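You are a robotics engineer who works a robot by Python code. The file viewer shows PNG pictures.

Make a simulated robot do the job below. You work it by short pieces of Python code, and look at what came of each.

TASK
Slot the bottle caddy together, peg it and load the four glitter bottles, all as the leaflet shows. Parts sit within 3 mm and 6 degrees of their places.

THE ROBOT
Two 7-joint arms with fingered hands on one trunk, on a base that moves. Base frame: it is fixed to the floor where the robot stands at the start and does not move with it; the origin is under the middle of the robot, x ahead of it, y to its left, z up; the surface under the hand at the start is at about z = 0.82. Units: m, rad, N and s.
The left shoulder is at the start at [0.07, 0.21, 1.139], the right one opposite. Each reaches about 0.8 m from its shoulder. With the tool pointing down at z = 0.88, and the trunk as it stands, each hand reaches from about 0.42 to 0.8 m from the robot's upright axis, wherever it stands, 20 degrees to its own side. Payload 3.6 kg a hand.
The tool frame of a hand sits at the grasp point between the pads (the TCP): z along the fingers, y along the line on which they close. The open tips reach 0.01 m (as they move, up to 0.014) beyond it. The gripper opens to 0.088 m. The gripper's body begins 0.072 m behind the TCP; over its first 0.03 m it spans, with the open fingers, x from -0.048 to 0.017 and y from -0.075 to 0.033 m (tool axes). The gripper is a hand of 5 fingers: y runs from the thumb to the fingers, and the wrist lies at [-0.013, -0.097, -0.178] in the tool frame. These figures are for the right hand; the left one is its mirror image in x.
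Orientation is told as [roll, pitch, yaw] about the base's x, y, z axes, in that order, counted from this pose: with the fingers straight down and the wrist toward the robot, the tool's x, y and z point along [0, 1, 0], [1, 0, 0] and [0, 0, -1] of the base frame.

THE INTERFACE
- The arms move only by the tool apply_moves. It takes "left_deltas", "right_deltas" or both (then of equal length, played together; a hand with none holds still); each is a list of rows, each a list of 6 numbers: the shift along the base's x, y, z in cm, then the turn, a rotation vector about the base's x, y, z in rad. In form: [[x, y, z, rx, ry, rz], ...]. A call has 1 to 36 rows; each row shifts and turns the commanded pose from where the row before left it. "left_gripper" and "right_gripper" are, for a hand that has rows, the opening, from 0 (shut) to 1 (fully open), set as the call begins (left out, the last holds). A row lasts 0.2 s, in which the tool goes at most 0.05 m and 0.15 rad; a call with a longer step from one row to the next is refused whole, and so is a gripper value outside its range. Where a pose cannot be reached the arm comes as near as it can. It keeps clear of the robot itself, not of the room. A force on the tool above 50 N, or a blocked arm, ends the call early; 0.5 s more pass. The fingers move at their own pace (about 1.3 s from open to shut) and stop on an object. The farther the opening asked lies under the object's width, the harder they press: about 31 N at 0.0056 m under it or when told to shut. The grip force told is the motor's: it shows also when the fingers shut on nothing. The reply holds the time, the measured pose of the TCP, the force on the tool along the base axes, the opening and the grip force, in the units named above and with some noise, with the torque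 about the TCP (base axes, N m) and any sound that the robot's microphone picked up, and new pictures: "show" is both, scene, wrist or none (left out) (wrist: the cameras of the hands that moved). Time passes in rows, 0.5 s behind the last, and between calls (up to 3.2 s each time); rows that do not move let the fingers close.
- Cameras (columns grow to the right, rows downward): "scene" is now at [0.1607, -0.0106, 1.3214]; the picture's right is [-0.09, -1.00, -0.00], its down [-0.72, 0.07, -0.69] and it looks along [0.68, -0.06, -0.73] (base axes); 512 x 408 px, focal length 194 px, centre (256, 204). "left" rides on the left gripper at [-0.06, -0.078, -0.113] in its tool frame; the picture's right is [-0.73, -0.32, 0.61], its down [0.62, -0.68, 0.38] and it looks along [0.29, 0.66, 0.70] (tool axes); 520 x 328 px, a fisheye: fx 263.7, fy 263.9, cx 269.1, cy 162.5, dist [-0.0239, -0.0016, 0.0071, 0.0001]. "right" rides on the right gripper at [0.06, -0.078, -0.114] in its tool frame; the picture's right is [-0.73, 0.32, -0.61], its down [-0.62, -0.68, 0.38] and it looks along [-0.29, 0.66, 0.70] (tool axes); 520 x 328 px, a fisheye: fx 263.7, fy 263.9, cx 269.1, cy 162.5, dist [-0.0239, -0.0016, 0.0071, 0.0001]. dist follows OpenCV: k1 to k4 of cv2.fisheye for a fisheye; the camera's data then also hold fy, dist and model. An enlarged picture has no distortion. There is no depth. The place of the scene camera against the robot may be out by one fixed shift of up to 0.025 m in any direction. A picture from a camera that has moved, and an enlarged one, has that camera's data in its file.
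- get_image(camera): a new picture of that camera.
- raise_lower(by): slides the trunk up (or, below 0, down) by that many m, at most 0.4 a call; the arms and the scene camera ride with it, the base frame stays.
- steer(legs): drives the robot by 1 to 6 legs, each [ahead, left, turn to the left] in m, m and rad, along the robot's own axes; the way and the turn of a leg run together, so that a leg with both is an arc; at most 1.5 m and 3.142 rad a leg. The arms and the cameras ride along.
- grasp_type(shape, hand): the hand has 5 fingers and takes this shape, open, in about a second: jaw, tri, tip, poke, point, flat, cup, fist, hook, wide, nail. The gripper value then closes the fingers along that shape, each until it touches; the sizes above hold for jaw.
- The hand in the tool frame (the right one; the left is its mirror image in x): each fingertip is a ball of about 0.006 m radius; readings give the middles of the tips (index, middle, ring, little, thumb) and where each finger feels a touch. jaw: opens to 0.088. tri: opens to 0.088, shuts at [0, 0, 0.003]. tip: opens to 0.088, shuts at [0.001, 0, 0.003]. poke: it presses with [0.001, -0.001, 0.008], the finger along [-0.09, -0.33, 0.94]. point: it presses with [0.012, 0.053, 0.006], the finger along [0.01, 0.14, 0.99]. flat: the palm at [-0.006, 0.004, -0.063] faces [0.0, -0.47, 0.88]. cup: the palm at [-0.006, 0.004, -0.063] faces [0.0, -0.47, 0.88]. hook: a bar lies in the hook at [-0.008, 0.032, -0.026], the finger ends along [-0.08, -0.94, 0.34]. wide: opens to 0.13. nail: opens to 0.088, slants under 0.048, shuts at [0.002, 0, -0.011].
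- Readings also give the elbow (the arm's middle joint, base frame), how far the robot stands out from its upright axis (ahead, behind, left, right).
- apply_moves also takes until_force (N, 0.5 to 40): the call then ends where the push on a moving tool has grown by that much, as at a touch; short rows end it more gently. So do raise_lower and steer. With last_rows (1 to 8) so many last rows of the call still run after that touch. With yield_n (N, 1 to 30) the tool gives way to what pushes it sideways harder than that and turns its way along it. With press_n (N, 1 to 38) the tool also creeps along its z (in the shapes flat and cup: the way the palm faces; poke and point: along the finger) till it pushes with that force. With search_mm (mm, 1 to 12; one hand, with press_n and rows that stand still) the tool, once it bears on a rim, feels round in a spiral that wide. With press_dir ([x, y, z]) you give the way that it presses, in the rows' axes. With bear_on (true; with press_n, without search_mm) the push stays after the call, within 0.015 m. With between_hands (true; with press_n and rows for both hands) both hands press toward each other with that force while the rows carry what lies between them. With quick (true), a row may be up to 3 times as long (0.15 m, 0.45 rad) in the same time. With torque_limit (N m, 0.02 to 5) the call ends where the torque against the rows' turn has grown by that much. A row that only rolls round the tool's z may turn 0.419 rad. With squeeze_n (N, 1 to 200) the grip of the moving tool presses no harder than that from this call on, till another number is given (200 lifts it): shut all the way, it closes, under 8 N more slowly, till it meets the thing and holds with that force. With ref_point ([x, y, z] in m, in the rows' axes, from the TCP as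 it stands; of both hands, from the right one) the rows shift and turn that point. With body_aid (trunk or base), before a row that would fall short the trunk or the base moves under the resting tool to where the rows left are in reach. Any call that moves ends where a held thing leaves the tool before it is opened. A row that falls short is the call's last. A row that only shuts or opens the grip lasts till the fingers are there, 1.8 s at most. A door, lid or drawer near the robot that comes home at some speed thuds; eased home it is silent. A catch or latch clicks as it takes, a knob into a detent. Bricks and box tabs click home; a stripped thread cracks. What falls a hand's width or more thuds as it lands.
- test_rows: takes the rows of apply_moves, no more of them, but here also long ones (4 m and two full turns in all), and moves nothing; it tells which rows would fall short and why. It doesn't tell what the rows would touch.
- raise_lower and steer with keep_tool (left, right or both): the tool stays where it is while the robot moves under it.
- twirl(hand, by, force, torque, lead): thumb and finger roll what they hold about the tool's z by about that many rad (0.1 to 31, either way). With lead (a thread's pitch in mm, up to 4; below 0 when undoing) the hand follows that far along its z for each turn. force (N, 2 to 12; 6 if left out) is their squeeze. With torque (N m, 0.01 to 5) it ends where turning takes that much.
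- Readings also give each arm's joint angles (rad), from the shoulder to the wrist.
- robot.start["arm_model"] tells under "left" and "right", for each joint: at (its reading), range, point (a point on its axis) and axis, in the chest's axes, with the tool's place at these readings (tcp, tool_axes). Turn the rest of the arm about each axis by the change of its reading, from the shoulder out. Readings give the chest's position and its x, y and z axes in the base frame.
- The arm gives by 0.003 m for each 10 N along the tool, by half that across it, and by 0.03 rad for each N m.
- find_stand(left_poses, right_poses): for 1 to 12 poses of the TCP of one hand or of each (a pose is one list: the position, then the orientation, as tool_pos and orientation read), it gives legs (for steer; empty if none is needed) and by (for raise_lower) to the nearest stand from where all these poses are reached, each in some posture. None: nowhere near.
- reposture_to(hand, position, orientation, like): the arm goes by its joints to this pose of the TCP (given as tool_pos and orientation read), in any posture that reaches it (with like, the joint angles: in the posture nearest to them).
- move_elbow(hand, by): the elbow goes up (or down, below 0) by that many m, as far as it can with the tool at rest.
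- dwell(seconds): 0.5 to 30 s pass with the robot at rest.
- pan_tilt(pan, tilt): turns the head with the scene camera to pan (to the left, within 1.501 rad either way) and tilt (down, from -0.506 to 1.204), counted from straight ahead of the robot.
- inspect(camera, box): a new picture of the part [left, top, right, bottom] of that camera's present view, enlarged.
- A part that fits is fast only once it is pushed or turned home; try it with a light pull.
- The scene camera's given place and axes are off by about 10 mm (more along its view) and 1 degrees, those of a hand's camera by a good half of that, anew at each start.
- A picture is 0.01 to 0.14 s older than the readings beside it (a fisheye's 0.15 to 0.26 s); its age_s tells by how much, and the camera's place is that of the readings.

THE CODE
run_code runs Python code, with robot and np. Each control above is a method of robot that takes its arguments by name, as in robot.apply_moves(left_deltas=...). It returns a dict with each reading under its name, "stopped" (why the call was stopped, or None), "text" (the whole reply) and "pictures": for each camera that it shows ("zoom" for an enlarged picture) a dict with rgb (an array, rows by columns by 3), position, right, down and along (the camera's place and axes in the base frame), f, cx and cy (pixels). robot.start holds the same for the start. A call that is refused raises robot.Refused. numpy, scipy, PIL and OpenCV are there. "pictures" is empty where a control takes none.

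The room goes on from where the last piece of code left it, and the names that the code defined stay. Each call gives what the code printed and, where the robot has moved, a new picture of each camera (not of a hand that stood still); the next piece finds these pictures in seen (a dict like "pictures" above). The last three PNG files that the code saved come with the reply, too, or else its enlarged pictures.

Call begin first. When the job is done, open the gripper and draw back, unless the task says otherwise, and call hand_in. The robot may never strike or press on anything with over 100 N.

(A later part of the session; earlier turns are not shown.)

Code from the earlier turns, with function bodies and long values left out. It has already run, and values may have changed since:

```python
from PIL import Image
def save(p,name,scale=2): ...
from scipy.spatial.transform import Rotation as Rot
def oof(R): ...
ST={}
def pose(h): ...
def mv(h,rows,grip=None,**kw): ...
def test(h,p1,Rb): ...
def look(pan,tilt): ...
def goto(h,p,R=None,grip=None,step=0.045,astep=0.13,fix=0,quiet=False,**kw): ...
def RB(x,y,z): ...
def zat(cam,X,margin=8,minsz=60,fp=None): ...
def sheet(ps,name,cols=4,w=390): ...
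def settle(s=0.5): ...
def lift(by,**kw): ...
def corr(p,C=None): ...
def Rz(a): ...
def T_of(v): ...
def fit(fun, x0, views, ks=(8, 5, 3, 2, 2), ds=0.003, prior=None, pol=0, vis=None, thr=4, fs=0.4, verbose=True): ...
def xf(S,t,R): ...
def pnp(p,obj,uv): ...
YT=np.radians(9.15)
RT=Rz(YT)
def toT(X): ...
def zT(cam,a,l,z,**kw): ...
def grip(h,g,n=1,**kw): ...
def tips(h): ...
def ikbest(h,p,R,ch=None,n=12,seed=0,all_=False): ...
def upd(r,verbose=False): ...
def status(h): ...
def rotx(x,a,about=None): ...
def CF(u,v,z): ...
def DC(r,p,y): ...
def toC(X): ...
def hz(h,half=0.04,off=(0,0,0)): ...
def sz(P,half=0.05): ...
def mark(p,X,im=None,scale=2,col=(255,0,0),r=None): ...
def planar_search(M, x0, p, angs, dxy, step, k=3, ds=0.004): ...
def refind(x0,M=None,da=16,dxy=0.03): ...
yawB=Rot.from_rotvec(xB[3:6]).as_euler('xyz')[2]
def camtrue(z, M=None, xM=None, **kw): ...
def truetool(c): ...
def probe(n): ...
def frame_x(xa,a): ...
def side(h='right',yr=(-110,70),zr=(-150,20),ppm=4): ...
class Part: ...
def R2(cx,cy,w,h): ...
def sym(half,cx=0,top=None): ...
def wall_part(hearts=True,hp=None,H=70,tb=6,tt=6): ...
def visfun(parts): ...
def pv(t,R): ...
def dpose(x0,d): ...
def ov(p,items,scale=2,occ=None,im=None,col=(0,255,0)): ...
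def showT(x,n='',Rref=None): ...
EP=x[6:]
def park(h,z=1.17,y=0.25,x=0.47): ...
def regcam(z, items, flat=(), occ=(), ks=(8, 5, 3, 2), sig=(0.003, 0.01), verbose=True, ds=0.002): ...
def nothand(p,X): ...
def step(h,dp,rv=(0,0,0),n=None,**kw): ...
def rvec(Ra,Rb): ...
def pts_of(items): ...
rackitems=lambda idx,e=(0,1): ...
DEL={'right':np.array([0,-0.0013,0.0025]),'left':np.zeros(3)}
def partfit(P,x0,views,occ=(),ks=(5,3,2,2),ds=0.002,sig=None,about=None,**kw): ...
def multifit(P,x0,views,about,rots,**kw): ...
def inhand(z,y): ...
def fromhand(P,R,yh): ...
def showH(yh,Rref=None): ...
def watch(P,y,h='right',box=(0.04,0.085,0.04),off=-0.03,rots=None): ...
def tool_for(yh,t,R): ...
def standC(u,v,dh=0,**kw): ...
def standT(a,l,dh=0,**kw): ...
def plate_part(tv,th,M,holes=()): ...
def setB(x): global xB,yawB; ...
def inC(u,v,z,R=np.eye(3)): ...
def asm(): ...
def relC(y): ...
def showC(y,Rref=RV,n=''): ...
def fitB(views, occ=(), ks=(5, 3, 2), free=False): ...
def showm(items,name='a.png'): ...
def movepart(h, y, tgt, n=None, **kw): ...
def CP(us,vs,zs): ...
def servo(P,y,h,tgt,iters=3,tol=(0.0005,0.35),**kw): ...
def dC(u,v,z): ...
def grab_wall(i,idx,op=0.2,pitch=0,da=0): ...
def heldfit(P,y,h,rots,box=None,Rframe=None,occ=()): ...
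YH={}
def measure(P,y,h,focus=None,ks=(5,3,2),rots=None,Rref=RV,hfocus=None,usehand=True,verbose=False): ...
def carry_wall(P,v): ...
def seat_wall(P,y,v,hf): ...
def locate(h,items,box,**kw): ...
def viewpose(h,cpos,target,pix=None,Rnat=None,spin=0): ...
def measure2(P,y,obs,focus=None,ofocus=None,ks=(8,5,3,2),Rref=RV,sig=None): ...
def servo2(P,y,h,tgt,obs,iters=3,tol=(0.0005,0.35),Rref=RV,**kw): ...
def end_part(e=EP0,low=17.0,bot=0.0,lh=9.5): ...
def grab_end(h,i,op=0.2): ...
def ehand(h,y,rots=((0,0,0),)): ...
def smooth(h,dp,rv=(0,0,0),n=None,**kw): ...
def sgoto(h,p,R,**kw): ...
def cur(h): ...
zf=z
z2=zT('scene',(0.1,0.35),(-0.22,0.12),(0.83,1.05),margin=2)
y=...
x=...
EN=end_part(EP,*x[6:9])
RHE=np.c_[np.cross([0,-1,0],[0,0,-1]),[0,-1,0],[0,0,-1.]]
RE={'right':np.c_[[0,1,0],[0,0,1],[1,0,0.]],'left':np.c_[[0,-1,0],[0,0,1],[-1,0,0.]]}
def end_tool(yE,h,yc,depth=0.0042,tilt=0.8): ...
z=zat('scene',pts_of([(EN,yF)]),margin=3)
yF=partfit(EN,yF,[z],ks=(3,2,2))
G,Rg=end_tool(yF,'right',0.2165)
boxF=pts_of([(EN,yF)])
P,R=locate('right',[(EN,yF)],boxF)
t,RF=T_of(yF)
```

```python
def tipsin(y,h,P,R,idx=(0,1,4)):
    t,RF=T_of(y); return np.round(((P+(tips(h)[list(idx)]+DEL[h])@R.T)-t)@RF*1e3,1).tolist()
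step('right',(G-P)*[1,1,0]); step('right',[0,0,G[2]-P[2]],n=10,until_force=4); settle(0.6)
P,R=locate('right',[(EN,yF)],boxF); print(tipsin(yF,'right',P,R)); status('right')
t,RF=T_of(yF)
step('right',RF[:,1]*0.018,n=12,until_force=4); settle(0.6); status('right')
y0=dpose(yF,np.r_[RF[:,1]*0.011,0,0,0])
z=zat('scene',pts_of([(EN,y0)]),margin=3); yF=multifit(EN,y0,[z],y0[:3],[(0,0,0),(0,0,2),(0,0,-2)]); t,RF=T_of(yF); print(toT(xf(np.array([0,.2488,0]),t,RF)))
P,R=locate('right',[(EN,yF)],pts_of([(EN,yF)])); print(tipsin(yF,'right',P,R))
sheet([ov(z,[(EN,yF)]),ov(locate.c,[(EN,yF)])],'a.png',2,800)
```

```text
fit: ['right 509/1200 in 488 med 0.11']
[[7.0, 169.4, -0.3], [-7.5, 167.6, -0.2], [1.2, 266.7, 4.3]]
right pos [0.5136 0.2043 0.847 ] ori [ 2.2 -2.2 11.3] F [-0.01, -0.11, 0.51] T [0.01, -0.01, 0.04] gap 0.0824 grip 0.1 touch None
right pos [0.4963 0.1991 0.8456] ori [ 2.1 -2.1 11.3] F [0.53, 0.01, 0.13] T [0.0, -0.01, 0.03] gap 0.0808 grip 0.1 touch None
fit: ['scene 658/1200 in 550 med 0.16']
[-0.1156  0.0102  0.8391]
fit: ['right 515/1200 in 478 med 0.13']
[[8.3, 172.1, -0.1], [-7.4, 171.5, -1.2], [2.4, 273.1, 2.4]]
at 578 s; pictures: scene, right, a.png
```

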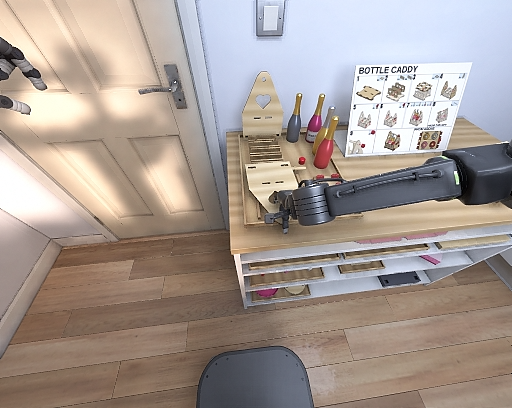

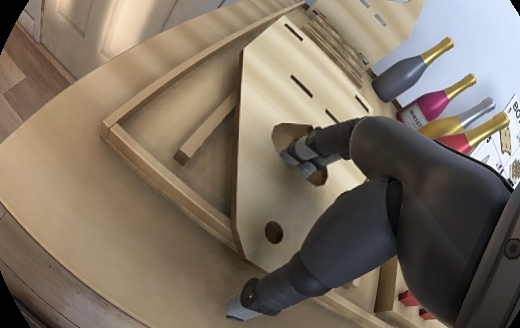

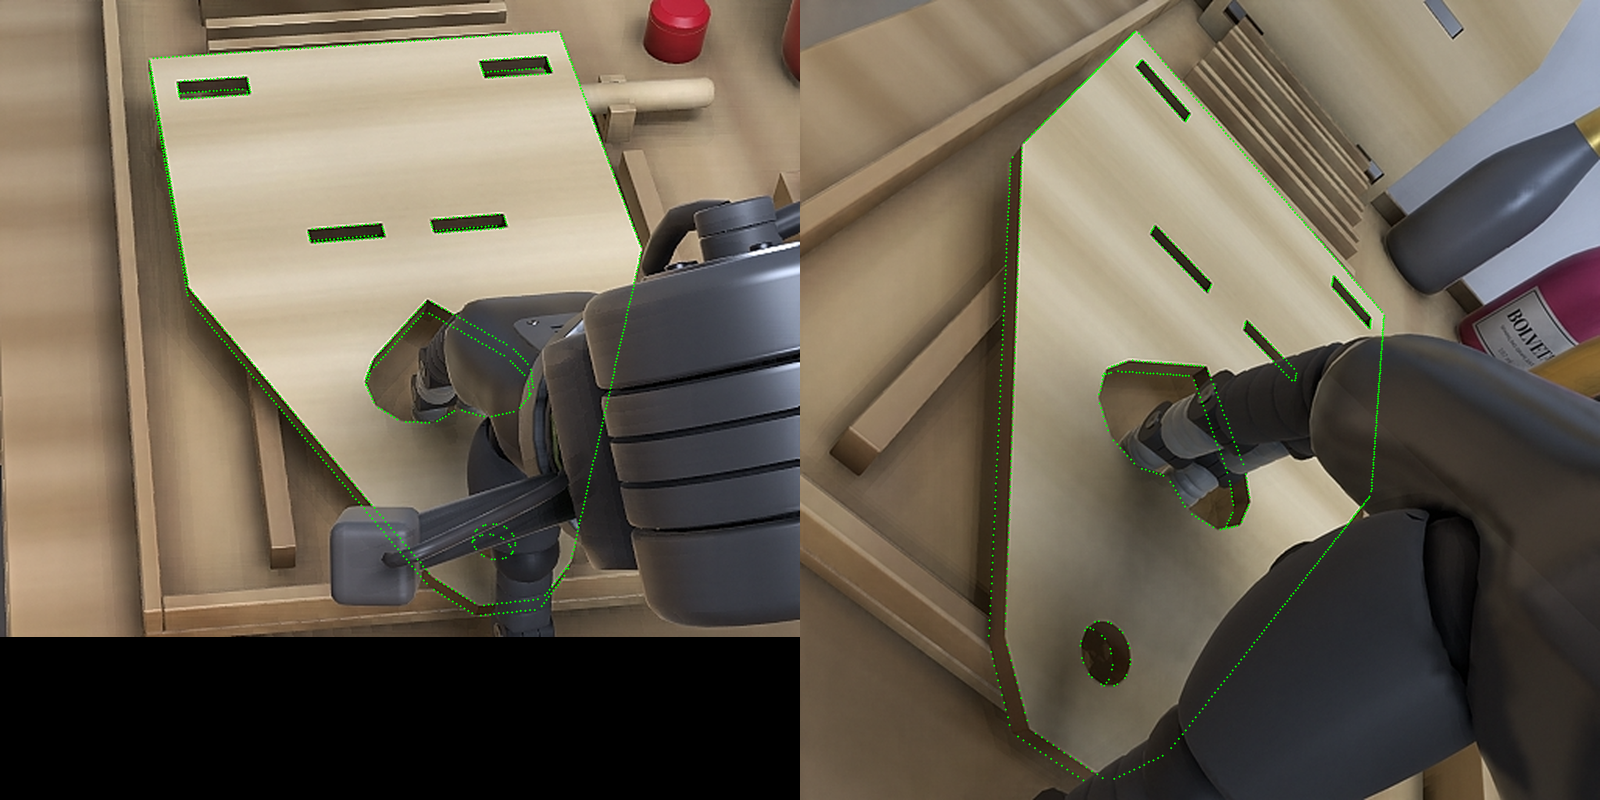

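```python
step('right',RF@[-0.001,-0.006,-0.0006]); 
grip('right',0.0,squeeze_n=7); settle(0.5); status('right')
mv('right',[[0]*6]*3,squeeze_n=16); settle(1.5); status('right'); print(np.round(tips('right')[[0,1,4]]*1e3,1).tolist())
def ehand(h,y,rots=((0,0,0),)):
    zh=zat(h,pts_of([(EN,y)]),margin=6)
    y=multifit(EN,y,[zh],pose(h)[0],[np.array(r,float) for r in rots]); YH[h]=inhand(zh,y); showH(YH[h],RHE.T)
    print('tips in panel',tipsin(y,h,*truetool(corr(zh)))); ehand.z=zh; return y
y=ehand('right',dpose(yF,np.r_[RF[:,1]*0.002,0,0,0]))
settle(2); y=ehand('right',y)
save(ov(ehand.z,[(EN,y)]),'a.png',1)
```

```text
right pos [0.5013 0.2    0.8444] ori [ 2.1 -2.1 11.3] F [-0.02, -0.1, -0.05] T [0.03, 0.0, -0.01] gap 0.0644 grip 7.6 touch [[0.0063, 0.0375, 0.0026], [-0.0056, 0.0386, 0.0026], None, None, [0.0003, -0.0334, 0.0017]]
right pos [0.5013 0.2    0.8444] ori [ 2.1 -2.1 11.3] F [-0.05, -0.12, 0.05] T [-0.01, 0.02, -0.05] gap 0.0617 grip 16.0 touch [[0.0067, 0.0368, 0.0033], [-0.0062, 0.0374, 0.0021], None, None, [0.0014, -0.033, 0.0034]]
[[8.4, 39.8, 2.7], [-8.3, 41.3, 3.2], [0.9, -36.9, 2.8]]
fit: ['right 501/1200 in 482 med 0.13']
in hand [  3.  214.3   1.1] [-0.77  0.28 -1.21]
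tips in panel [[9.1, 175.7, -1.8], [-7.6, 174.5, -2.2], [3.2, 252.5, -0.8]]
fit: ['right 501/1200 in 484 med 0.13']
in hand [  3.  214.3   1.1] [-0.76  0.27 -1.21]
tips in panel [[9.1, 175.6, -1.8], [-7.7, 174.5, -2.2], [3.2, 252.5, -0.8]]
at 588 s; pictures: scene, right, a.png
```

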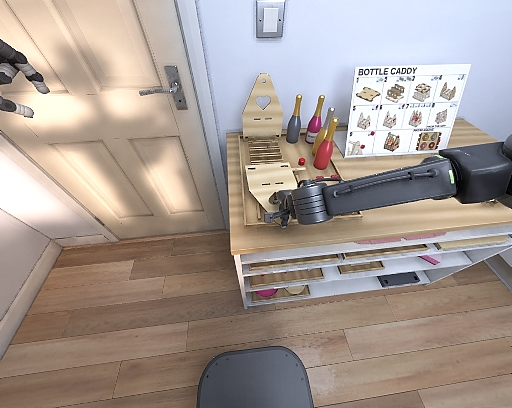

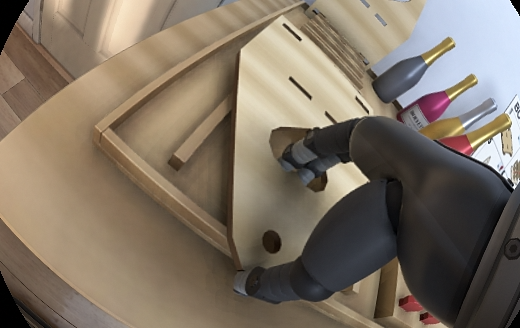

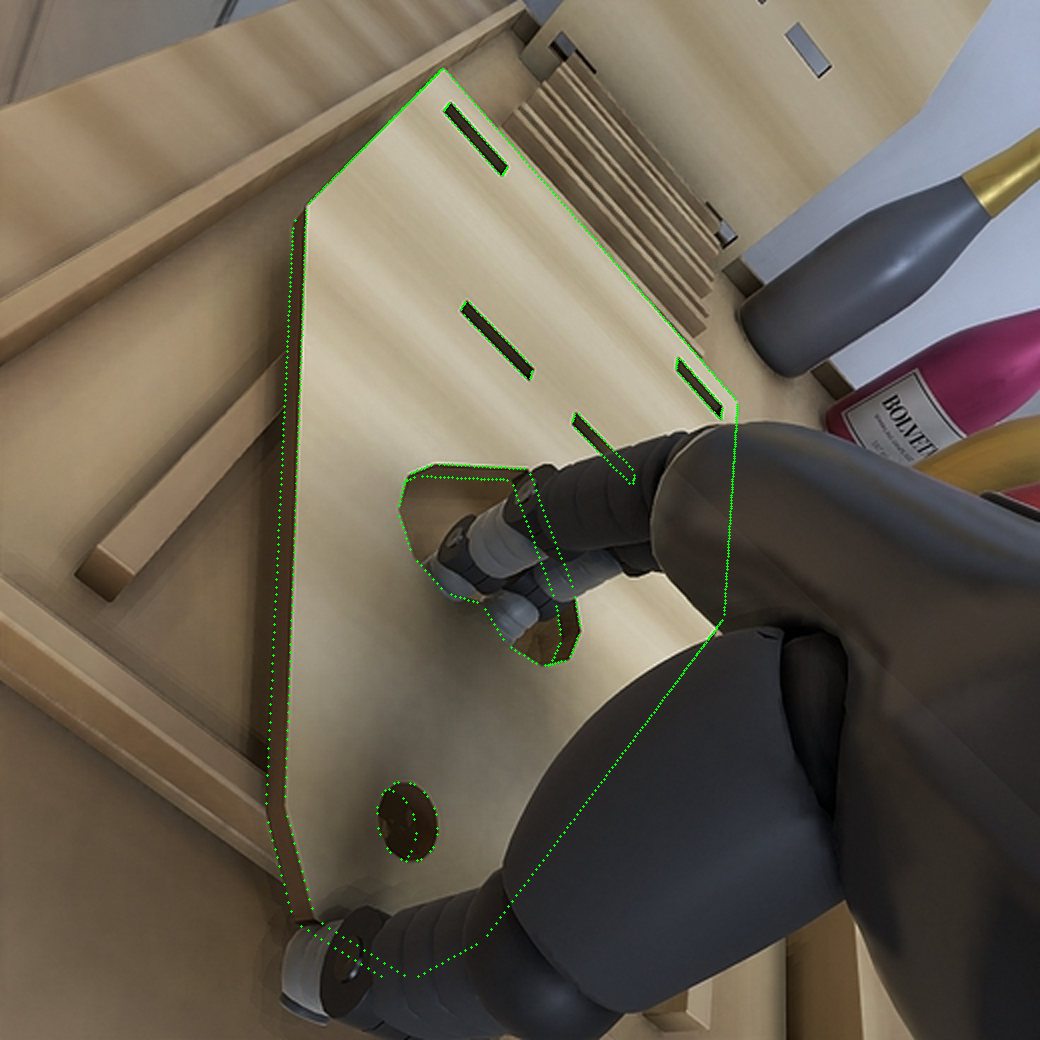

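```python
step('right',[0,0,0.008],n=8,until_force=6); settle(1.0); status('right'); y=ehand('right',cur('right'),[(0,0,0),RT@[0,2,0]])
step('right',[0,0,0.012],n=8,until_force=6); settle(1.0); status('right'); y=ehand('right',cur('right'),[(0,0,0),RT@[0,2,0]])
settle(3); y=ehand('right',y); print(toT(xf(np.array([[0.08,0,-0.003],[-0.08,0,-0.003]]),*T_of(y))))
save(ov(ehand.z,[(EN,y)]),'a.png',1)
```

```text
right pos [0.5014 0.2019 0.8519] ori [ 2.  -1.9 11.4] F [-0.03, 0.07, -1.2] T [-0.02, 0.15, 0.01] gap 0.0621 grip 15.6 touch [[0.0065, 0.0364, 0.0026], [-0.0067, 0.0386, 0.0046], None, None, [-0.0004, -0.0333, 0.0027]]
fit: ['right 523/1200 in 493 med 0.13']
in hand [  3.3 214.3   4.3] [ 0.04  1.67 -1.34]
tips in panel [[9.2, 175.6, -1.3], [-6.7, 174.4, -1.9], [2.2, 252.7, -1.5]]
right pos [0.5017 0.2003 0.8638] ori [ 2.  -1.9 11.4] F [-0.21, 0.07, -1.17] T [-0.02, 0.11, -0.01] gap 0.0613 grip 16.0 touch [[0.0062, 0.0373, 0.0027], [-0.0071, 0.0381, 0.0022], None, None, [0.0013, -0.0332, 0.0039]]
fit: ['right 503/1200 in 467 med 0.14']
in hand [ -1.  214.3   4. ] [-0.03  1.48 -0.17]
tips in panel [[9.3, 175.8, -1.5], [-7.2, 174.2, -1.4], [2.9, 252.8, -2.3]]
fit: ['right 536/1200 in 500 med 0.15']
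in hand [  5.5 214.    5.8] [ 0.46  2.47 -2.02]
tips in panel [[8.5, 176.1, -1.2], [-6.1, 175.2, -1.4], [2.1, 252.5, -0.2]]
[[ 0.1244  0.105   0.8675]
 [ 0.1364 -0.054   0.8552]]
at 598 s; pictures: scene, right, a.png
```

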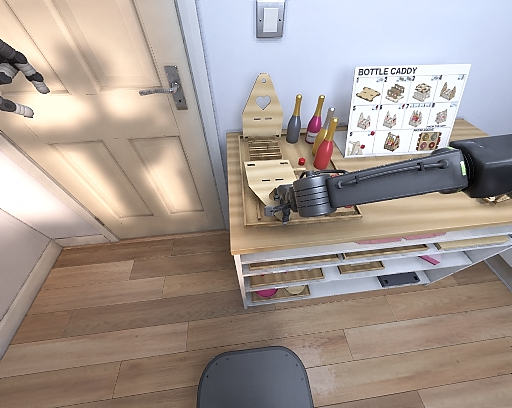

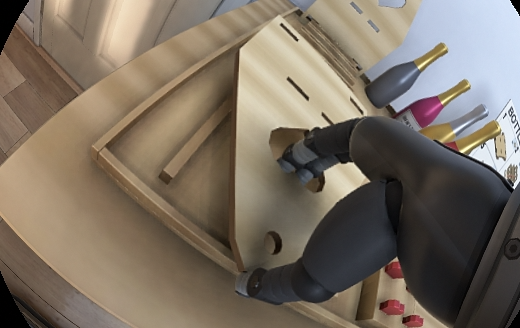

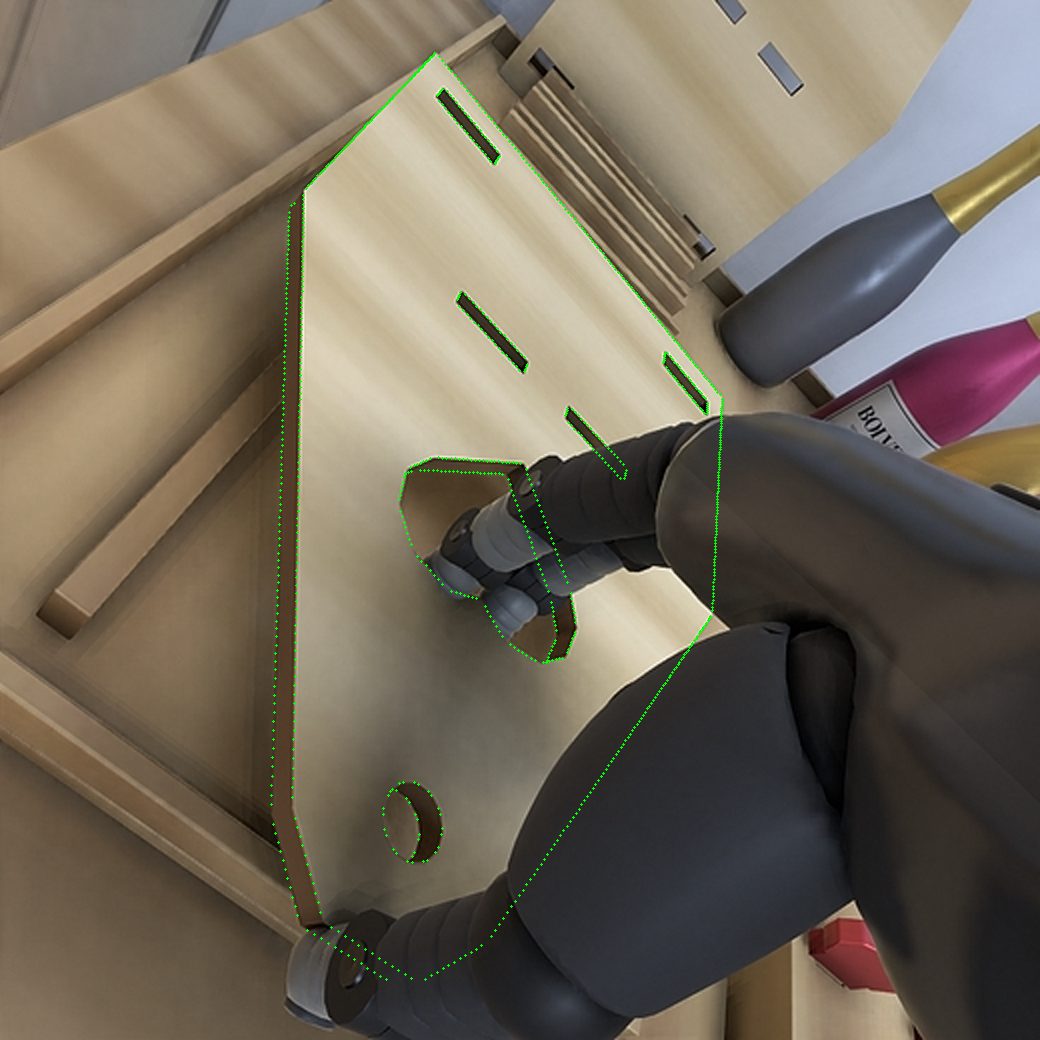

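```python
for i in range(4):
    settle(2); y=ehand('right',y); print(ST['right_gripper_force'],ST['right_finger_gap'])
Image.new('RGB',(8,8)).save('a.png')
```

```text
fit: ['right 525/1200 in 492 med 0.13']
in hand [  0.5 214.1   5.3] [ 0.33  2.23 -0.58]
tips in panel [[8.5, 174.7, -1.7], [-6.6, 175.0, -1.6], [2.7, 251.2, -1.0]]
16.0 0.0611
fit: ['right 530/1200 in 495 med 0.14']
in hand [  1.5 213.9   5.3] [ 0.34  2.19 -0.81]
tips in panel [[9.2, 176.9, -1.6], [-7.0, 174.9, -1.6], [2.7, 251.1, -1.0]]
15.9 0.061
fit: ['right 538/1200 in 491 med 0.15']
in hand [  4.6 214.    5.5] [ 0.39  1.97 -1.81]
tips in panel [[9.2, 176.9, -1.5], [-7.0, 175.2, -1.5], [2.4, 252.4, -0.7]]
16.0 0.061
fit: ['right 525/1200 in 486 med 0.14']
in hand [  1.8 214.    5.4] [ 0.37  2.04 -0.89]
tips in panel [[8.5, 175.4, -1.2], [-7.0, 175.0, -1.6], [3.8, 251.9, -0.1]]
16.2 0.0622
at 606 s; pictures: scene, a.png
```

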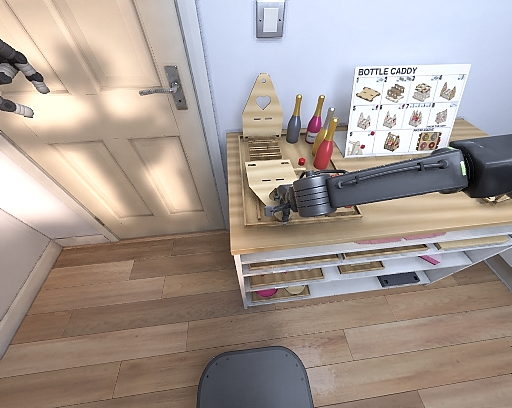

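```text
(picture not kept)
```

```python
from scipy.spatial.transform import Slerp
P0,Ra=pose('right')
Rf=Rz(YT-np.pi/2-np.radians(20))@RE['right']@RHE
sl=Slerp([0,1],Rot.from_matrix([Ra,Rf])); cor=xf(np.array([[0.08,0,0],[-0.08,0,0],[0.08,0.114,0],[-0.08,0.114,0]]),*T_of(YH['right']))
path=[]
for s in np.linspace(0,1,25):
    R=sl(s).as_matrix(); p=P0+RT@[-0.0,-0.03,0]*s; p[2]=max(P0[2]+0.05+0.2*s,0.905-(cor@R.T)[:,2].min()); path.append((p,R))
    if int(round(s*24))%4==0: print(round(s,2),toT(p),toT(p+cor[:2]@R.T).round(3).tolist())
def path_rows(path,p0,Ra):
    rows=[]
    for p,R in path: rows.append([float(v) for v in np.r_[(p-p0)*100,rvec(Ra,R)]]); p0,Ra=p,R
    return rows
rows=path_rows(path,P0,Ra); print(robot.test_rows(right_deltas=rows)['text'])
```

```text
0.0 [-0.0823  0.0119  0.9139] [[0.127, 0.102, 0.921], [0.136, -0.057, 0.91]]
0.17 [-0.0823  0.0069  0.9688] [[0.142, 0.045, 0.952], [0.108, -0.104, 0.905]]
0.33 [-0.0823  0.0019  1.0291] [[0.139, -0.005, 0.975], [0.061, -0.127, 0.905]]
0.5 [-0.0823 -0.0031  1.0807] [[0.119, -0.043, 0.981], [0.003, -0.123, 0.905]]
0.67 [-0.0823 -0.0081  1.1161] [[0.085, -0.063, 0.971], [-0.058, -0.094, 0.905]]
0.83 [-0.0823 -0.0131  1.1299] [[0.041, -0.063, 0.945], [-0.112, -0.045, 0.905]]
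1.0 [-0.0823 -0.0181  1.1202] [[-0.005, -0.044, 0.907], [-0.153, 0.016, 0.905]]
every row is in reach
right fingertips at the last pose, as now bent (base frame): [[0.514, 0.173, 1.081], [0.499, 0.177, 1.08], [0.475, 0.122, 1.125], [0.464, 0.119, 1.126], [0.507, 0.174, 1.158]]
at 606 s; pictures: scene
```

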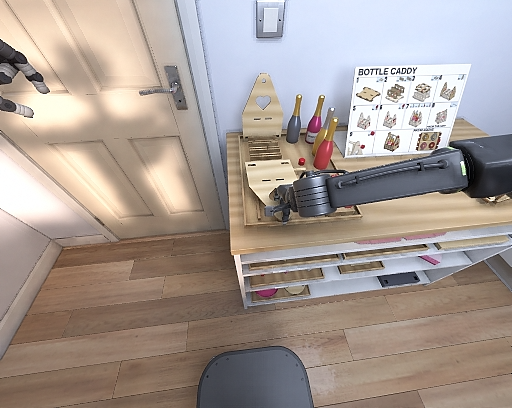

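```python
def pth(s):
    R=sl(s).as_matrix(); p=P0+RT@[-0.0,-0.03,0]*s; p[2]=max(P0[2]+0.05+0.2*s,0.905-(cor@R.T)[:,2].min()); return p,R
def ease(a,b,n): return a+(b-a)*(1-np.cos(np.pi*np.arange(1,n+1)/n))/2
smooth('right',pth(0)[0]-P0,n=10)
mv('right',path_rows([pth(s) for s in ease(0,0.5,28)],*pth(0))); settle(0.5); status('right'); y=ehand('right',cur('right'),[(0,0,0),pose('right')[1]@[0,0,3],pose('right')[1]@[0,0,-3]])
save(ov(ehand.z,[(EN,y)]),'a.png',1)
```

```text
right pos [0.5043 0.1874 1.0803] ori [ 35.   39.  -21.7] F [-0.46, -0.12, -1.12] T [0.03, 0.08, 0.04] gap 0.062 grip 15.7 touch [[0.0074, 0.0368, 0.0024], [-0.0056, 0.0376, 0.0043], None, None, [0.0017, -0.0331, 0.0029]]
fit: ['right 521/1200 in 506 med 0.13']
in hand [ -1.8 214.3   5.7] [0.4  2.06 0.21]
tips in panel [[8.7, 175.9, -1.1], [-6.8, 175.2, -1.5], [2.4, 253.0, -1.1]]
at 615 s; pictures: scene, right, a.png
```

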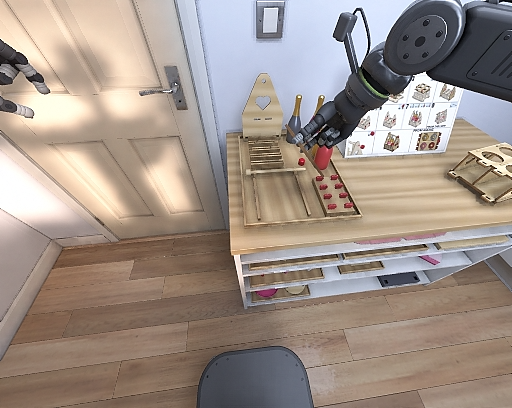

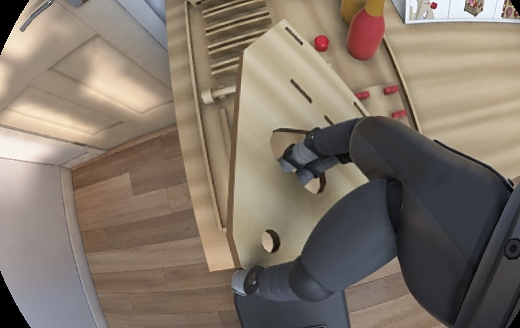

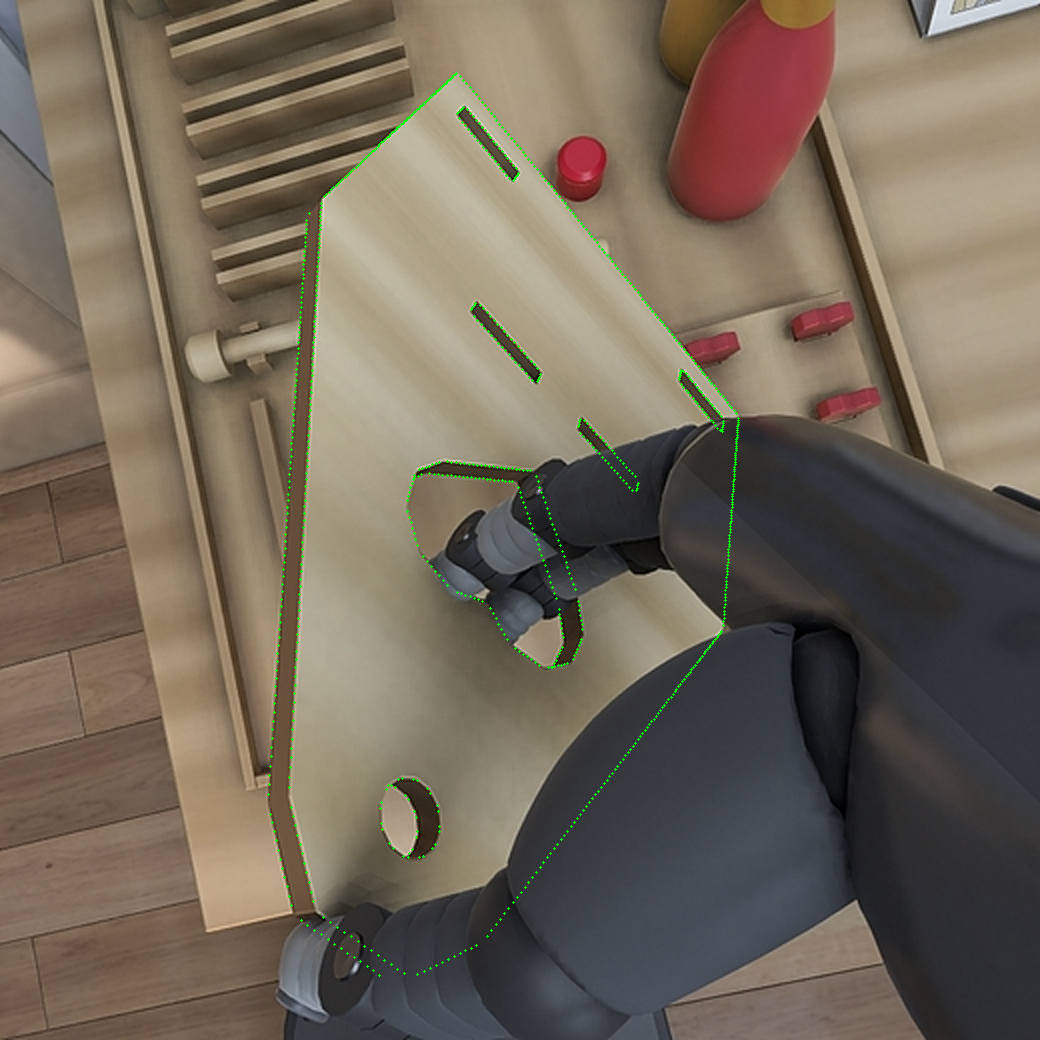

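```python
mv('right',path_rows([pth(s) for s in ease(0.5,1,28)],*pth(0.5))); settle(0.5); status('right'); print(ST['right_joint angles'])
ER=[(0,0,0)]
y=ehand('right',cur('right'))
lift(0.06); smooth('right',RB(0.56,-0.15,1.19)-pose('right')[0]); status('right')
standC(0.06,-0.55,dh=8); status('right'); look(-0.05,0.85); settle()
y=ehand('right',cur('right'))
fitB([zat('scene',pts_of(asm()),margin=2)],occ=[(EN,y)])
tgt=inC(0.135,0,-0.0218+0.012,RE['right']); p,R=tool_for(YH['right'],*T_of(tgt)); print(test('right',p,R)['text'][:200])
```

```text
right pos [0.5068 0.1705 1.1206] ori [ 22.2  89.7 -78.5] F [0.05, -0.5, -1.12] T [-0.02, -0.02, 0.0] gap 0.0616 grip 16.0 touch [[0.0073, 0.0366, 0.0027], [-0.0066, 0.0387, 0.0039], None, None, [0.0001, -0.0335, 0.0016]]
[1.759, 1.237, -1.599, 2.002, 2.162, -0.871, 2.532]
fit: ['right 523/1200 in 481 med 0.17']
in hand [  3.  214.4   4.4] [ 0.15  1.59 -1.27]
tips in panel [[8.5, 175.8, -1.6], [-6.6, 173.1, -2.1], [2.5, 252.4, -0.9]]
right pos [0.5707 0.1812 1.1894] ori [  7.2  89.7 -93.9] F [-0.6, -0.3, -0.9] T [0.01, 0.02, 0.05] gap 0.0615 grip 15.9 touch [[0.007, 0.037, 0.0027], [-0.0054, 0.0388, 0.0046], None, None, [0.0004, -0.0328, 0.0014]]
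edge clearance 0.363
base [ 0.1995 -0.7711  0.502 ] asked [ 0.2065 -0.7702  0.5074]
right pos [ 0.7633 -0.6299  1.1901] ori [  9.6  89.6 -71.9] F [-0.5, 0.4, -1.9] T [0.03, -0.03, -0.01] gap 0.0615 grip 16.2 touch [[0.0068, 0.0368, 0.003], [-0.0062, 0.0395, 0.0046], None, None, [-0.0002, -0.033, 0.0023]]
fit: ['right 509/1200 in 488 med 0.13']
in hand [  2.3 214.7   4.3] [ 0.07  1.44 -1.01]
tips in panel [[8.4, 176.1, -1.4], [-6.4, 174.0, -2.3], [3.0, 252.0, -0.4]]
fit: ['scene 1941/3750 in 1634 med 0.27']
caddy moved [0.63 0.16] mm 0.12 deg
every row is in reach
right fingertips at the last pose, as now bent (base frame): [[0.756, -0.64, 1.006], [0.741, -0.645, 1.004], [0.753, -0.704, 1.05], [0.745, -0.713, 1.051], [0.751, -0.643, 1.082]
at 631 s; pictures: scene, right, left, 992_zoom.png, 1000_zoom.png, 1002_zoom.png
```

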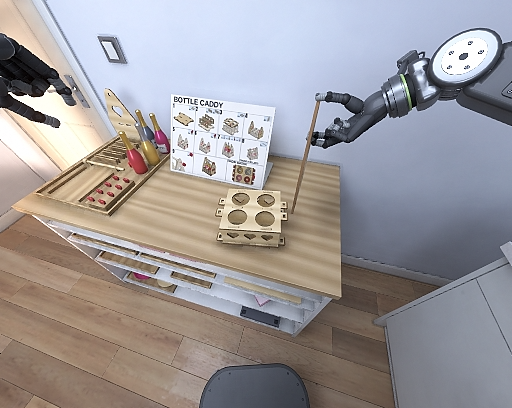

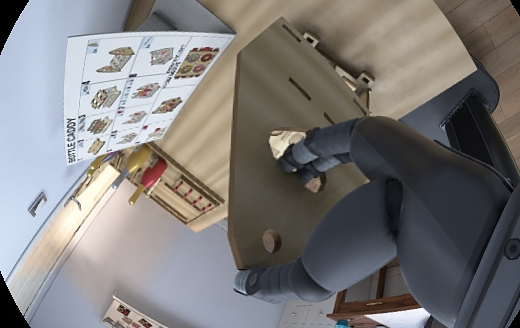

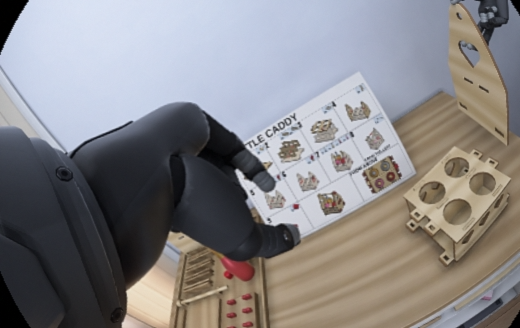

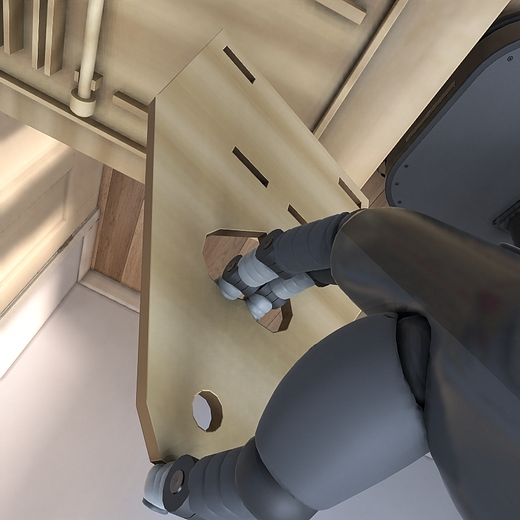

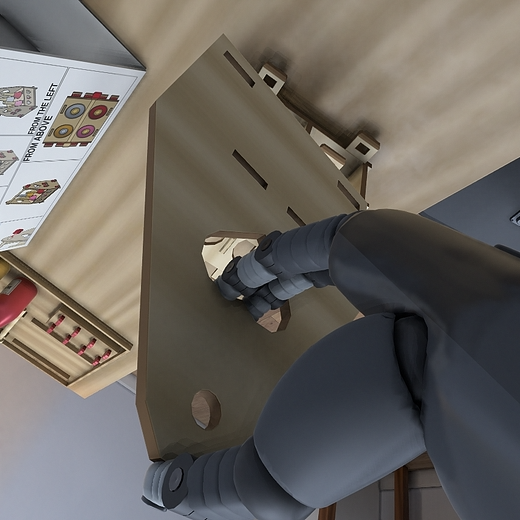

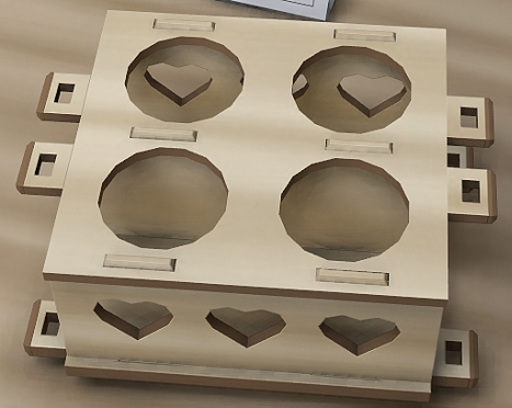

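```python
ZE=-0.0216
tgt=inC(0.14,0,ZE+0.10,RE['right']); p,R=tool_for(YH['right'],*T_of(tgt)); sgoto('right',p,R)
tgt=inC(0.135,0,ZE+0.012,RE['right']); p,R=tool_for(YH['right'],*T_of(tgt)); sgoto('right',p,R)
P,R=viewpose('left',CF(-0.15,-0.21,1.03),CF(0.08,0,0.92),Rnat=DC(-20,-25,-20)); print(toC(P),np.degrees(oof(Rz(-yawB-np.pi/2)@R)),test('left',P,R)['text'])
```

```text
right err [-2.1  0.7  0.3] 0.21 q [1.59, 1.049, -1.55, 1.6, 2.379, -1.093, 2.046]
right err [2.1 0.  0.7] 0.37 q [1.4, 1.014, -1.573, 1.553, 2.367, -0.983, 1.885]
[-0.0954 -0.0798  0.9682] [-27.3008 -33.9052 -20.9696] every row is in reach
left fingertips at the last pose, as now bent (base frame): [[0.606, -0.458, 0.976], [0.568, -0.433, 0.992], [0.566, -0.417, 0.991], [0.565, -0.406, 0.991], [0.573, -0.458, 0.954]]
at 635 s; pictures: scene, right
```

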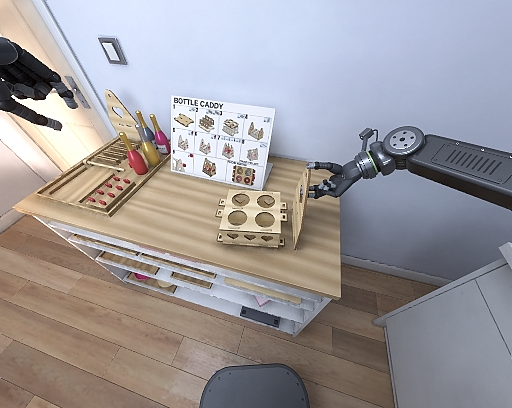

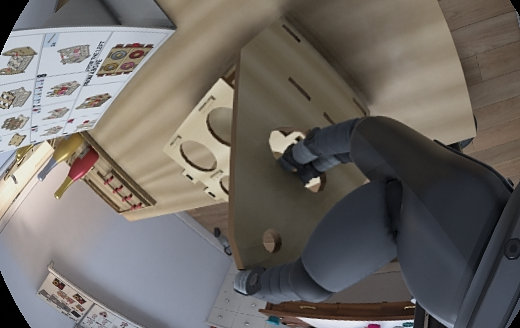

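```python
P,R=viewpose('left',CF(-0.17,-0.22,1.05),CF(0.08,0,0.92),Rnat=DC(-20,-25,-20))
goto('left',P+[0,0,0.06],R); goto('left',P,R); settle(0.7)
y=cur('right'); showC(y,RE['right'])
def sig_end(): return [.003]*3+[.02]*3
y=measure2(EN,y,['left'],Rref=RE['right']); showm([(EN,y)])
```

```text
left at [ 0.5686 -0.4453  1.0434] [-27. -32.  -1.] err mm [-2.5 -2.5 -0.2] deg 0.31 F [-1.3, -0.6, 0.5] q [0.955, 1.203, -1.218, 2.157, 1.173, -0.218, 0.513]
left at [ 0.5718 -0.4402  0.982 ] [-26.6 -31.9  -1. ] err mm [ 0.7  2.6 -1.6] deg 0.19 F [-0.3, 0.0, 0.1] q [0.85, 1.145, -1.274, 2.053, 1.105, -0.099, 0.449]
 uvz [136.94  -0.87 -10.53] rot(u,v,z) [-0.39 -0.06  0.16]
fit: ['scene 1947/3747 in 1801 med 0.22']
caddy moved [-0.03 -0.11] mm -0.0 deg
fit: ['left 1733/3760 in 1596 med 0.17']
fit: ['scene 703/1200 in 627 med 0.17', 'left 476/1200 in 472 med 0.13']
 uvz [137.73   2.29 -12.22] rot(u,v,z) [-0.17  0.17  0.32]
at 638 s; pictures: scene, left, a.png
```

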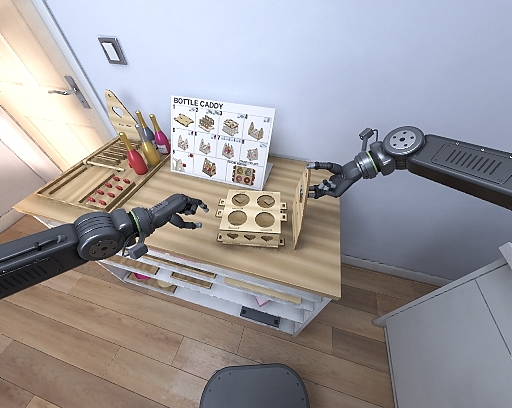

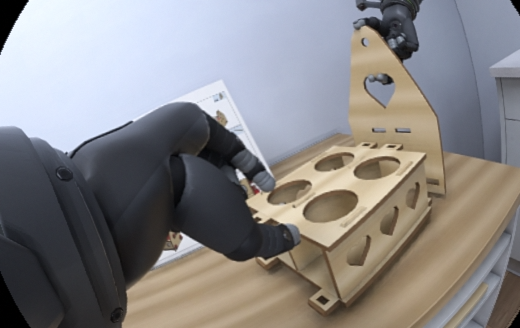

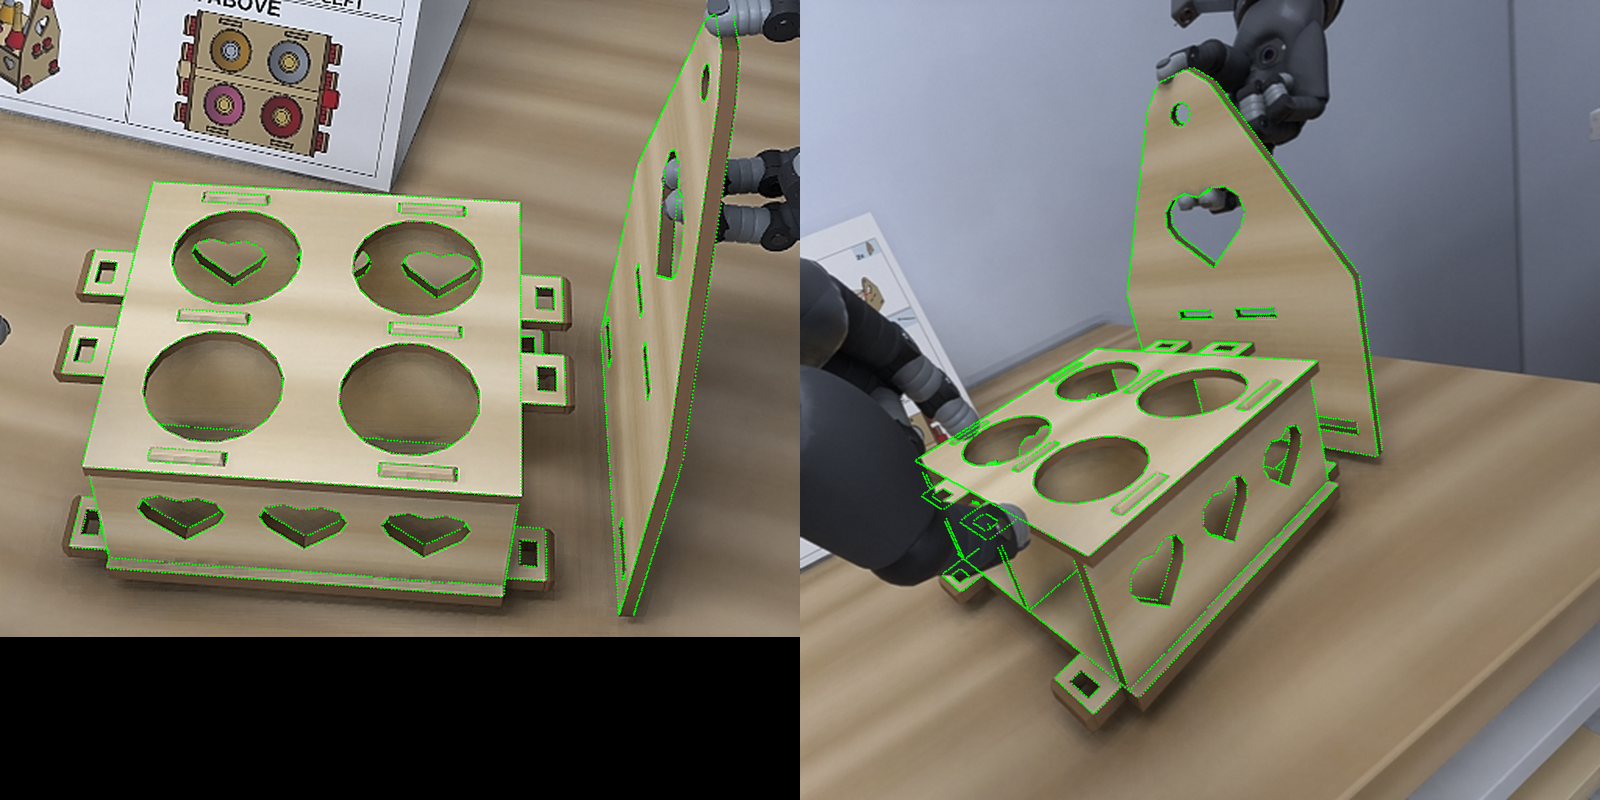

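```python
ME=lambda y,**k: measure2(EN,y,['left'],Rref=RE['right'],**k)
T=inC(0.114,0,ZE+0.002,RE['right']); movepart('right',y,T,n=10,until_force=4); settle(0.8)
import io,contextlib
def quiet(f,*a,**k):
    s=io.StringIO()
    with contextlib.redirect_stdout(s): r=f(*a,**k)
    print('\n'.join(l for l in s.getvalue().split('\n') if l and not l.startswith('fit:'))); return r
for i in range(4):
    y=quiet(ME,T); settle(0.7)
status('right'); showm([(EN,y)])
```

```text
caddy moved [-0.1  -0.05] mm -0.0 deg
 uvz [113.18   0.27 -20.19] rot(u,v,z) [ 0.1   0.24 -0.06]
caddy moved [-0. -0.] mm 0.0 deg
 uvz [113.21   0.27 -20.2 ] rot(u,v,z) [ 0.07  0.25 -0.06]
caddy moved [ 0. -0.] mm 0.0 deg
 uvz [113.21   0.27 -20.15] rot(u,v,z) [ 0.09  0.24 -0.07]
caddy moved [-0.  0.] mm -0.0 deg
 uvz [115.7    2.89 -21.31] rot(u,v,z) [ 0.65 -0.28  1.77]
right pos [ 0.7396 -0.6254  1.0385] ori [ -84.8   88.9 -152.6] F [0.16, 0.35, -1.17] T [-0.02, 0.03, 0.01] gap 0.0601 grip 16.4 touch [[0.0062, 0.0374, 0.003], [-0.0059, 0.0387, 0.0031], None, None, [-0.0002, -0.0331, 0.0021]]
at 644 s; pictures: scene, right, a.png
```

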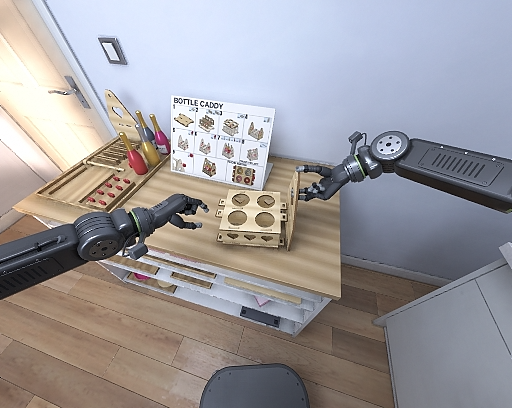

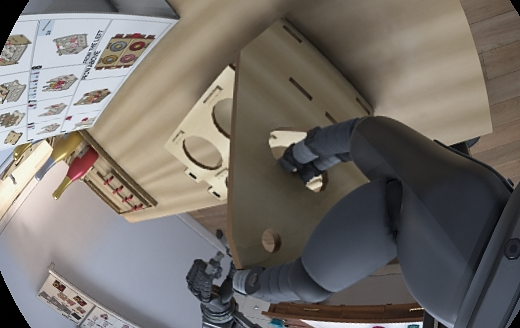

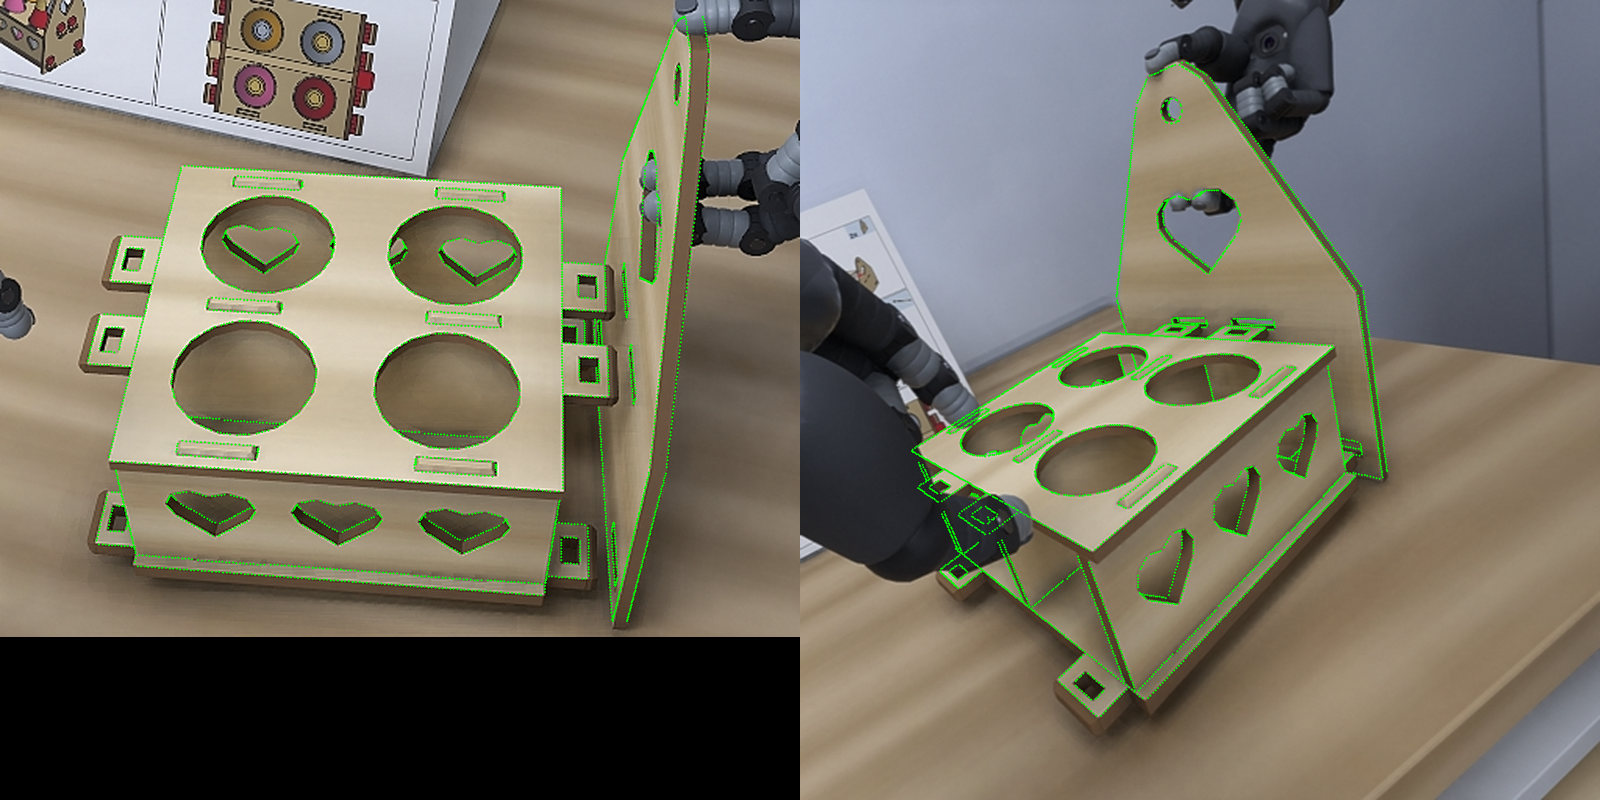

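```python
y=quiet(ME,y)
for i in range(4):
    T=inC(0.1115,0,ZE+0.0002,RE['right']); movepart('right',y,T,until_force=4); settle(0.8); y=quiet(ME,T)
    t,R=T_of(relC(y)); e=np.degrees(rvec(RE['right'],R))
    if abs(t[1])<0.0006 and abs(t[2]-ZE)<0.0007 and np.abs(e).max()<0.45: break
else: raise SystemExit('not aligned')
status('right')
step('right',dC(-0.010,0,0),n=10,until_force=3); settle(0.6); status('right'); y=quiet(ME,inC(0.102,0,ZE,RE['right'])); showm([(EN,y)])
```

```text
caddy moved [-0. -0.] mm -0.0 deg
 uvz [115.36  -2.03 -19.83] rot(u,v,z) [-0.72 -0.2   2.12]
caddy moved [0.13 0.13] mm -0.01 deg
 uvz [113.1    1.48 -20.18] rot(u,v,z) [ 0.67 -0.51  2.74]
caddy moved [-0.04 -0.03] mm -0.0 deg
 uvz [112.02   0.99 -21.17] rot(u,v,z) [ 0.03 -0.2   3.4 ]
caddy moved [ 0.   -0.03] mm -0.0 deg
 uvz [111.87   0.29 -21.12] rot(u,v,z) [ 0.02 -0.02  3.43]
caddy moved [-0.07  0.06] mm 0.02 deg
 uvz [112.93   0.11 -21.11] rot(u,v,z) [ 0.04 -0.31  2.69]
Traceback (most recent call last):
  File "code95", line 7, in <module>
    else: raise SystemExit('not aligned')
          ^^^^^^^^^^^^^^^^^^^^^^^^^^^^^^^
SystemExit: not aligned
at 651 s; pictures: scene, right, 1062_zoom.png, 1066_zoom.png, 1068_zoom.png
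```

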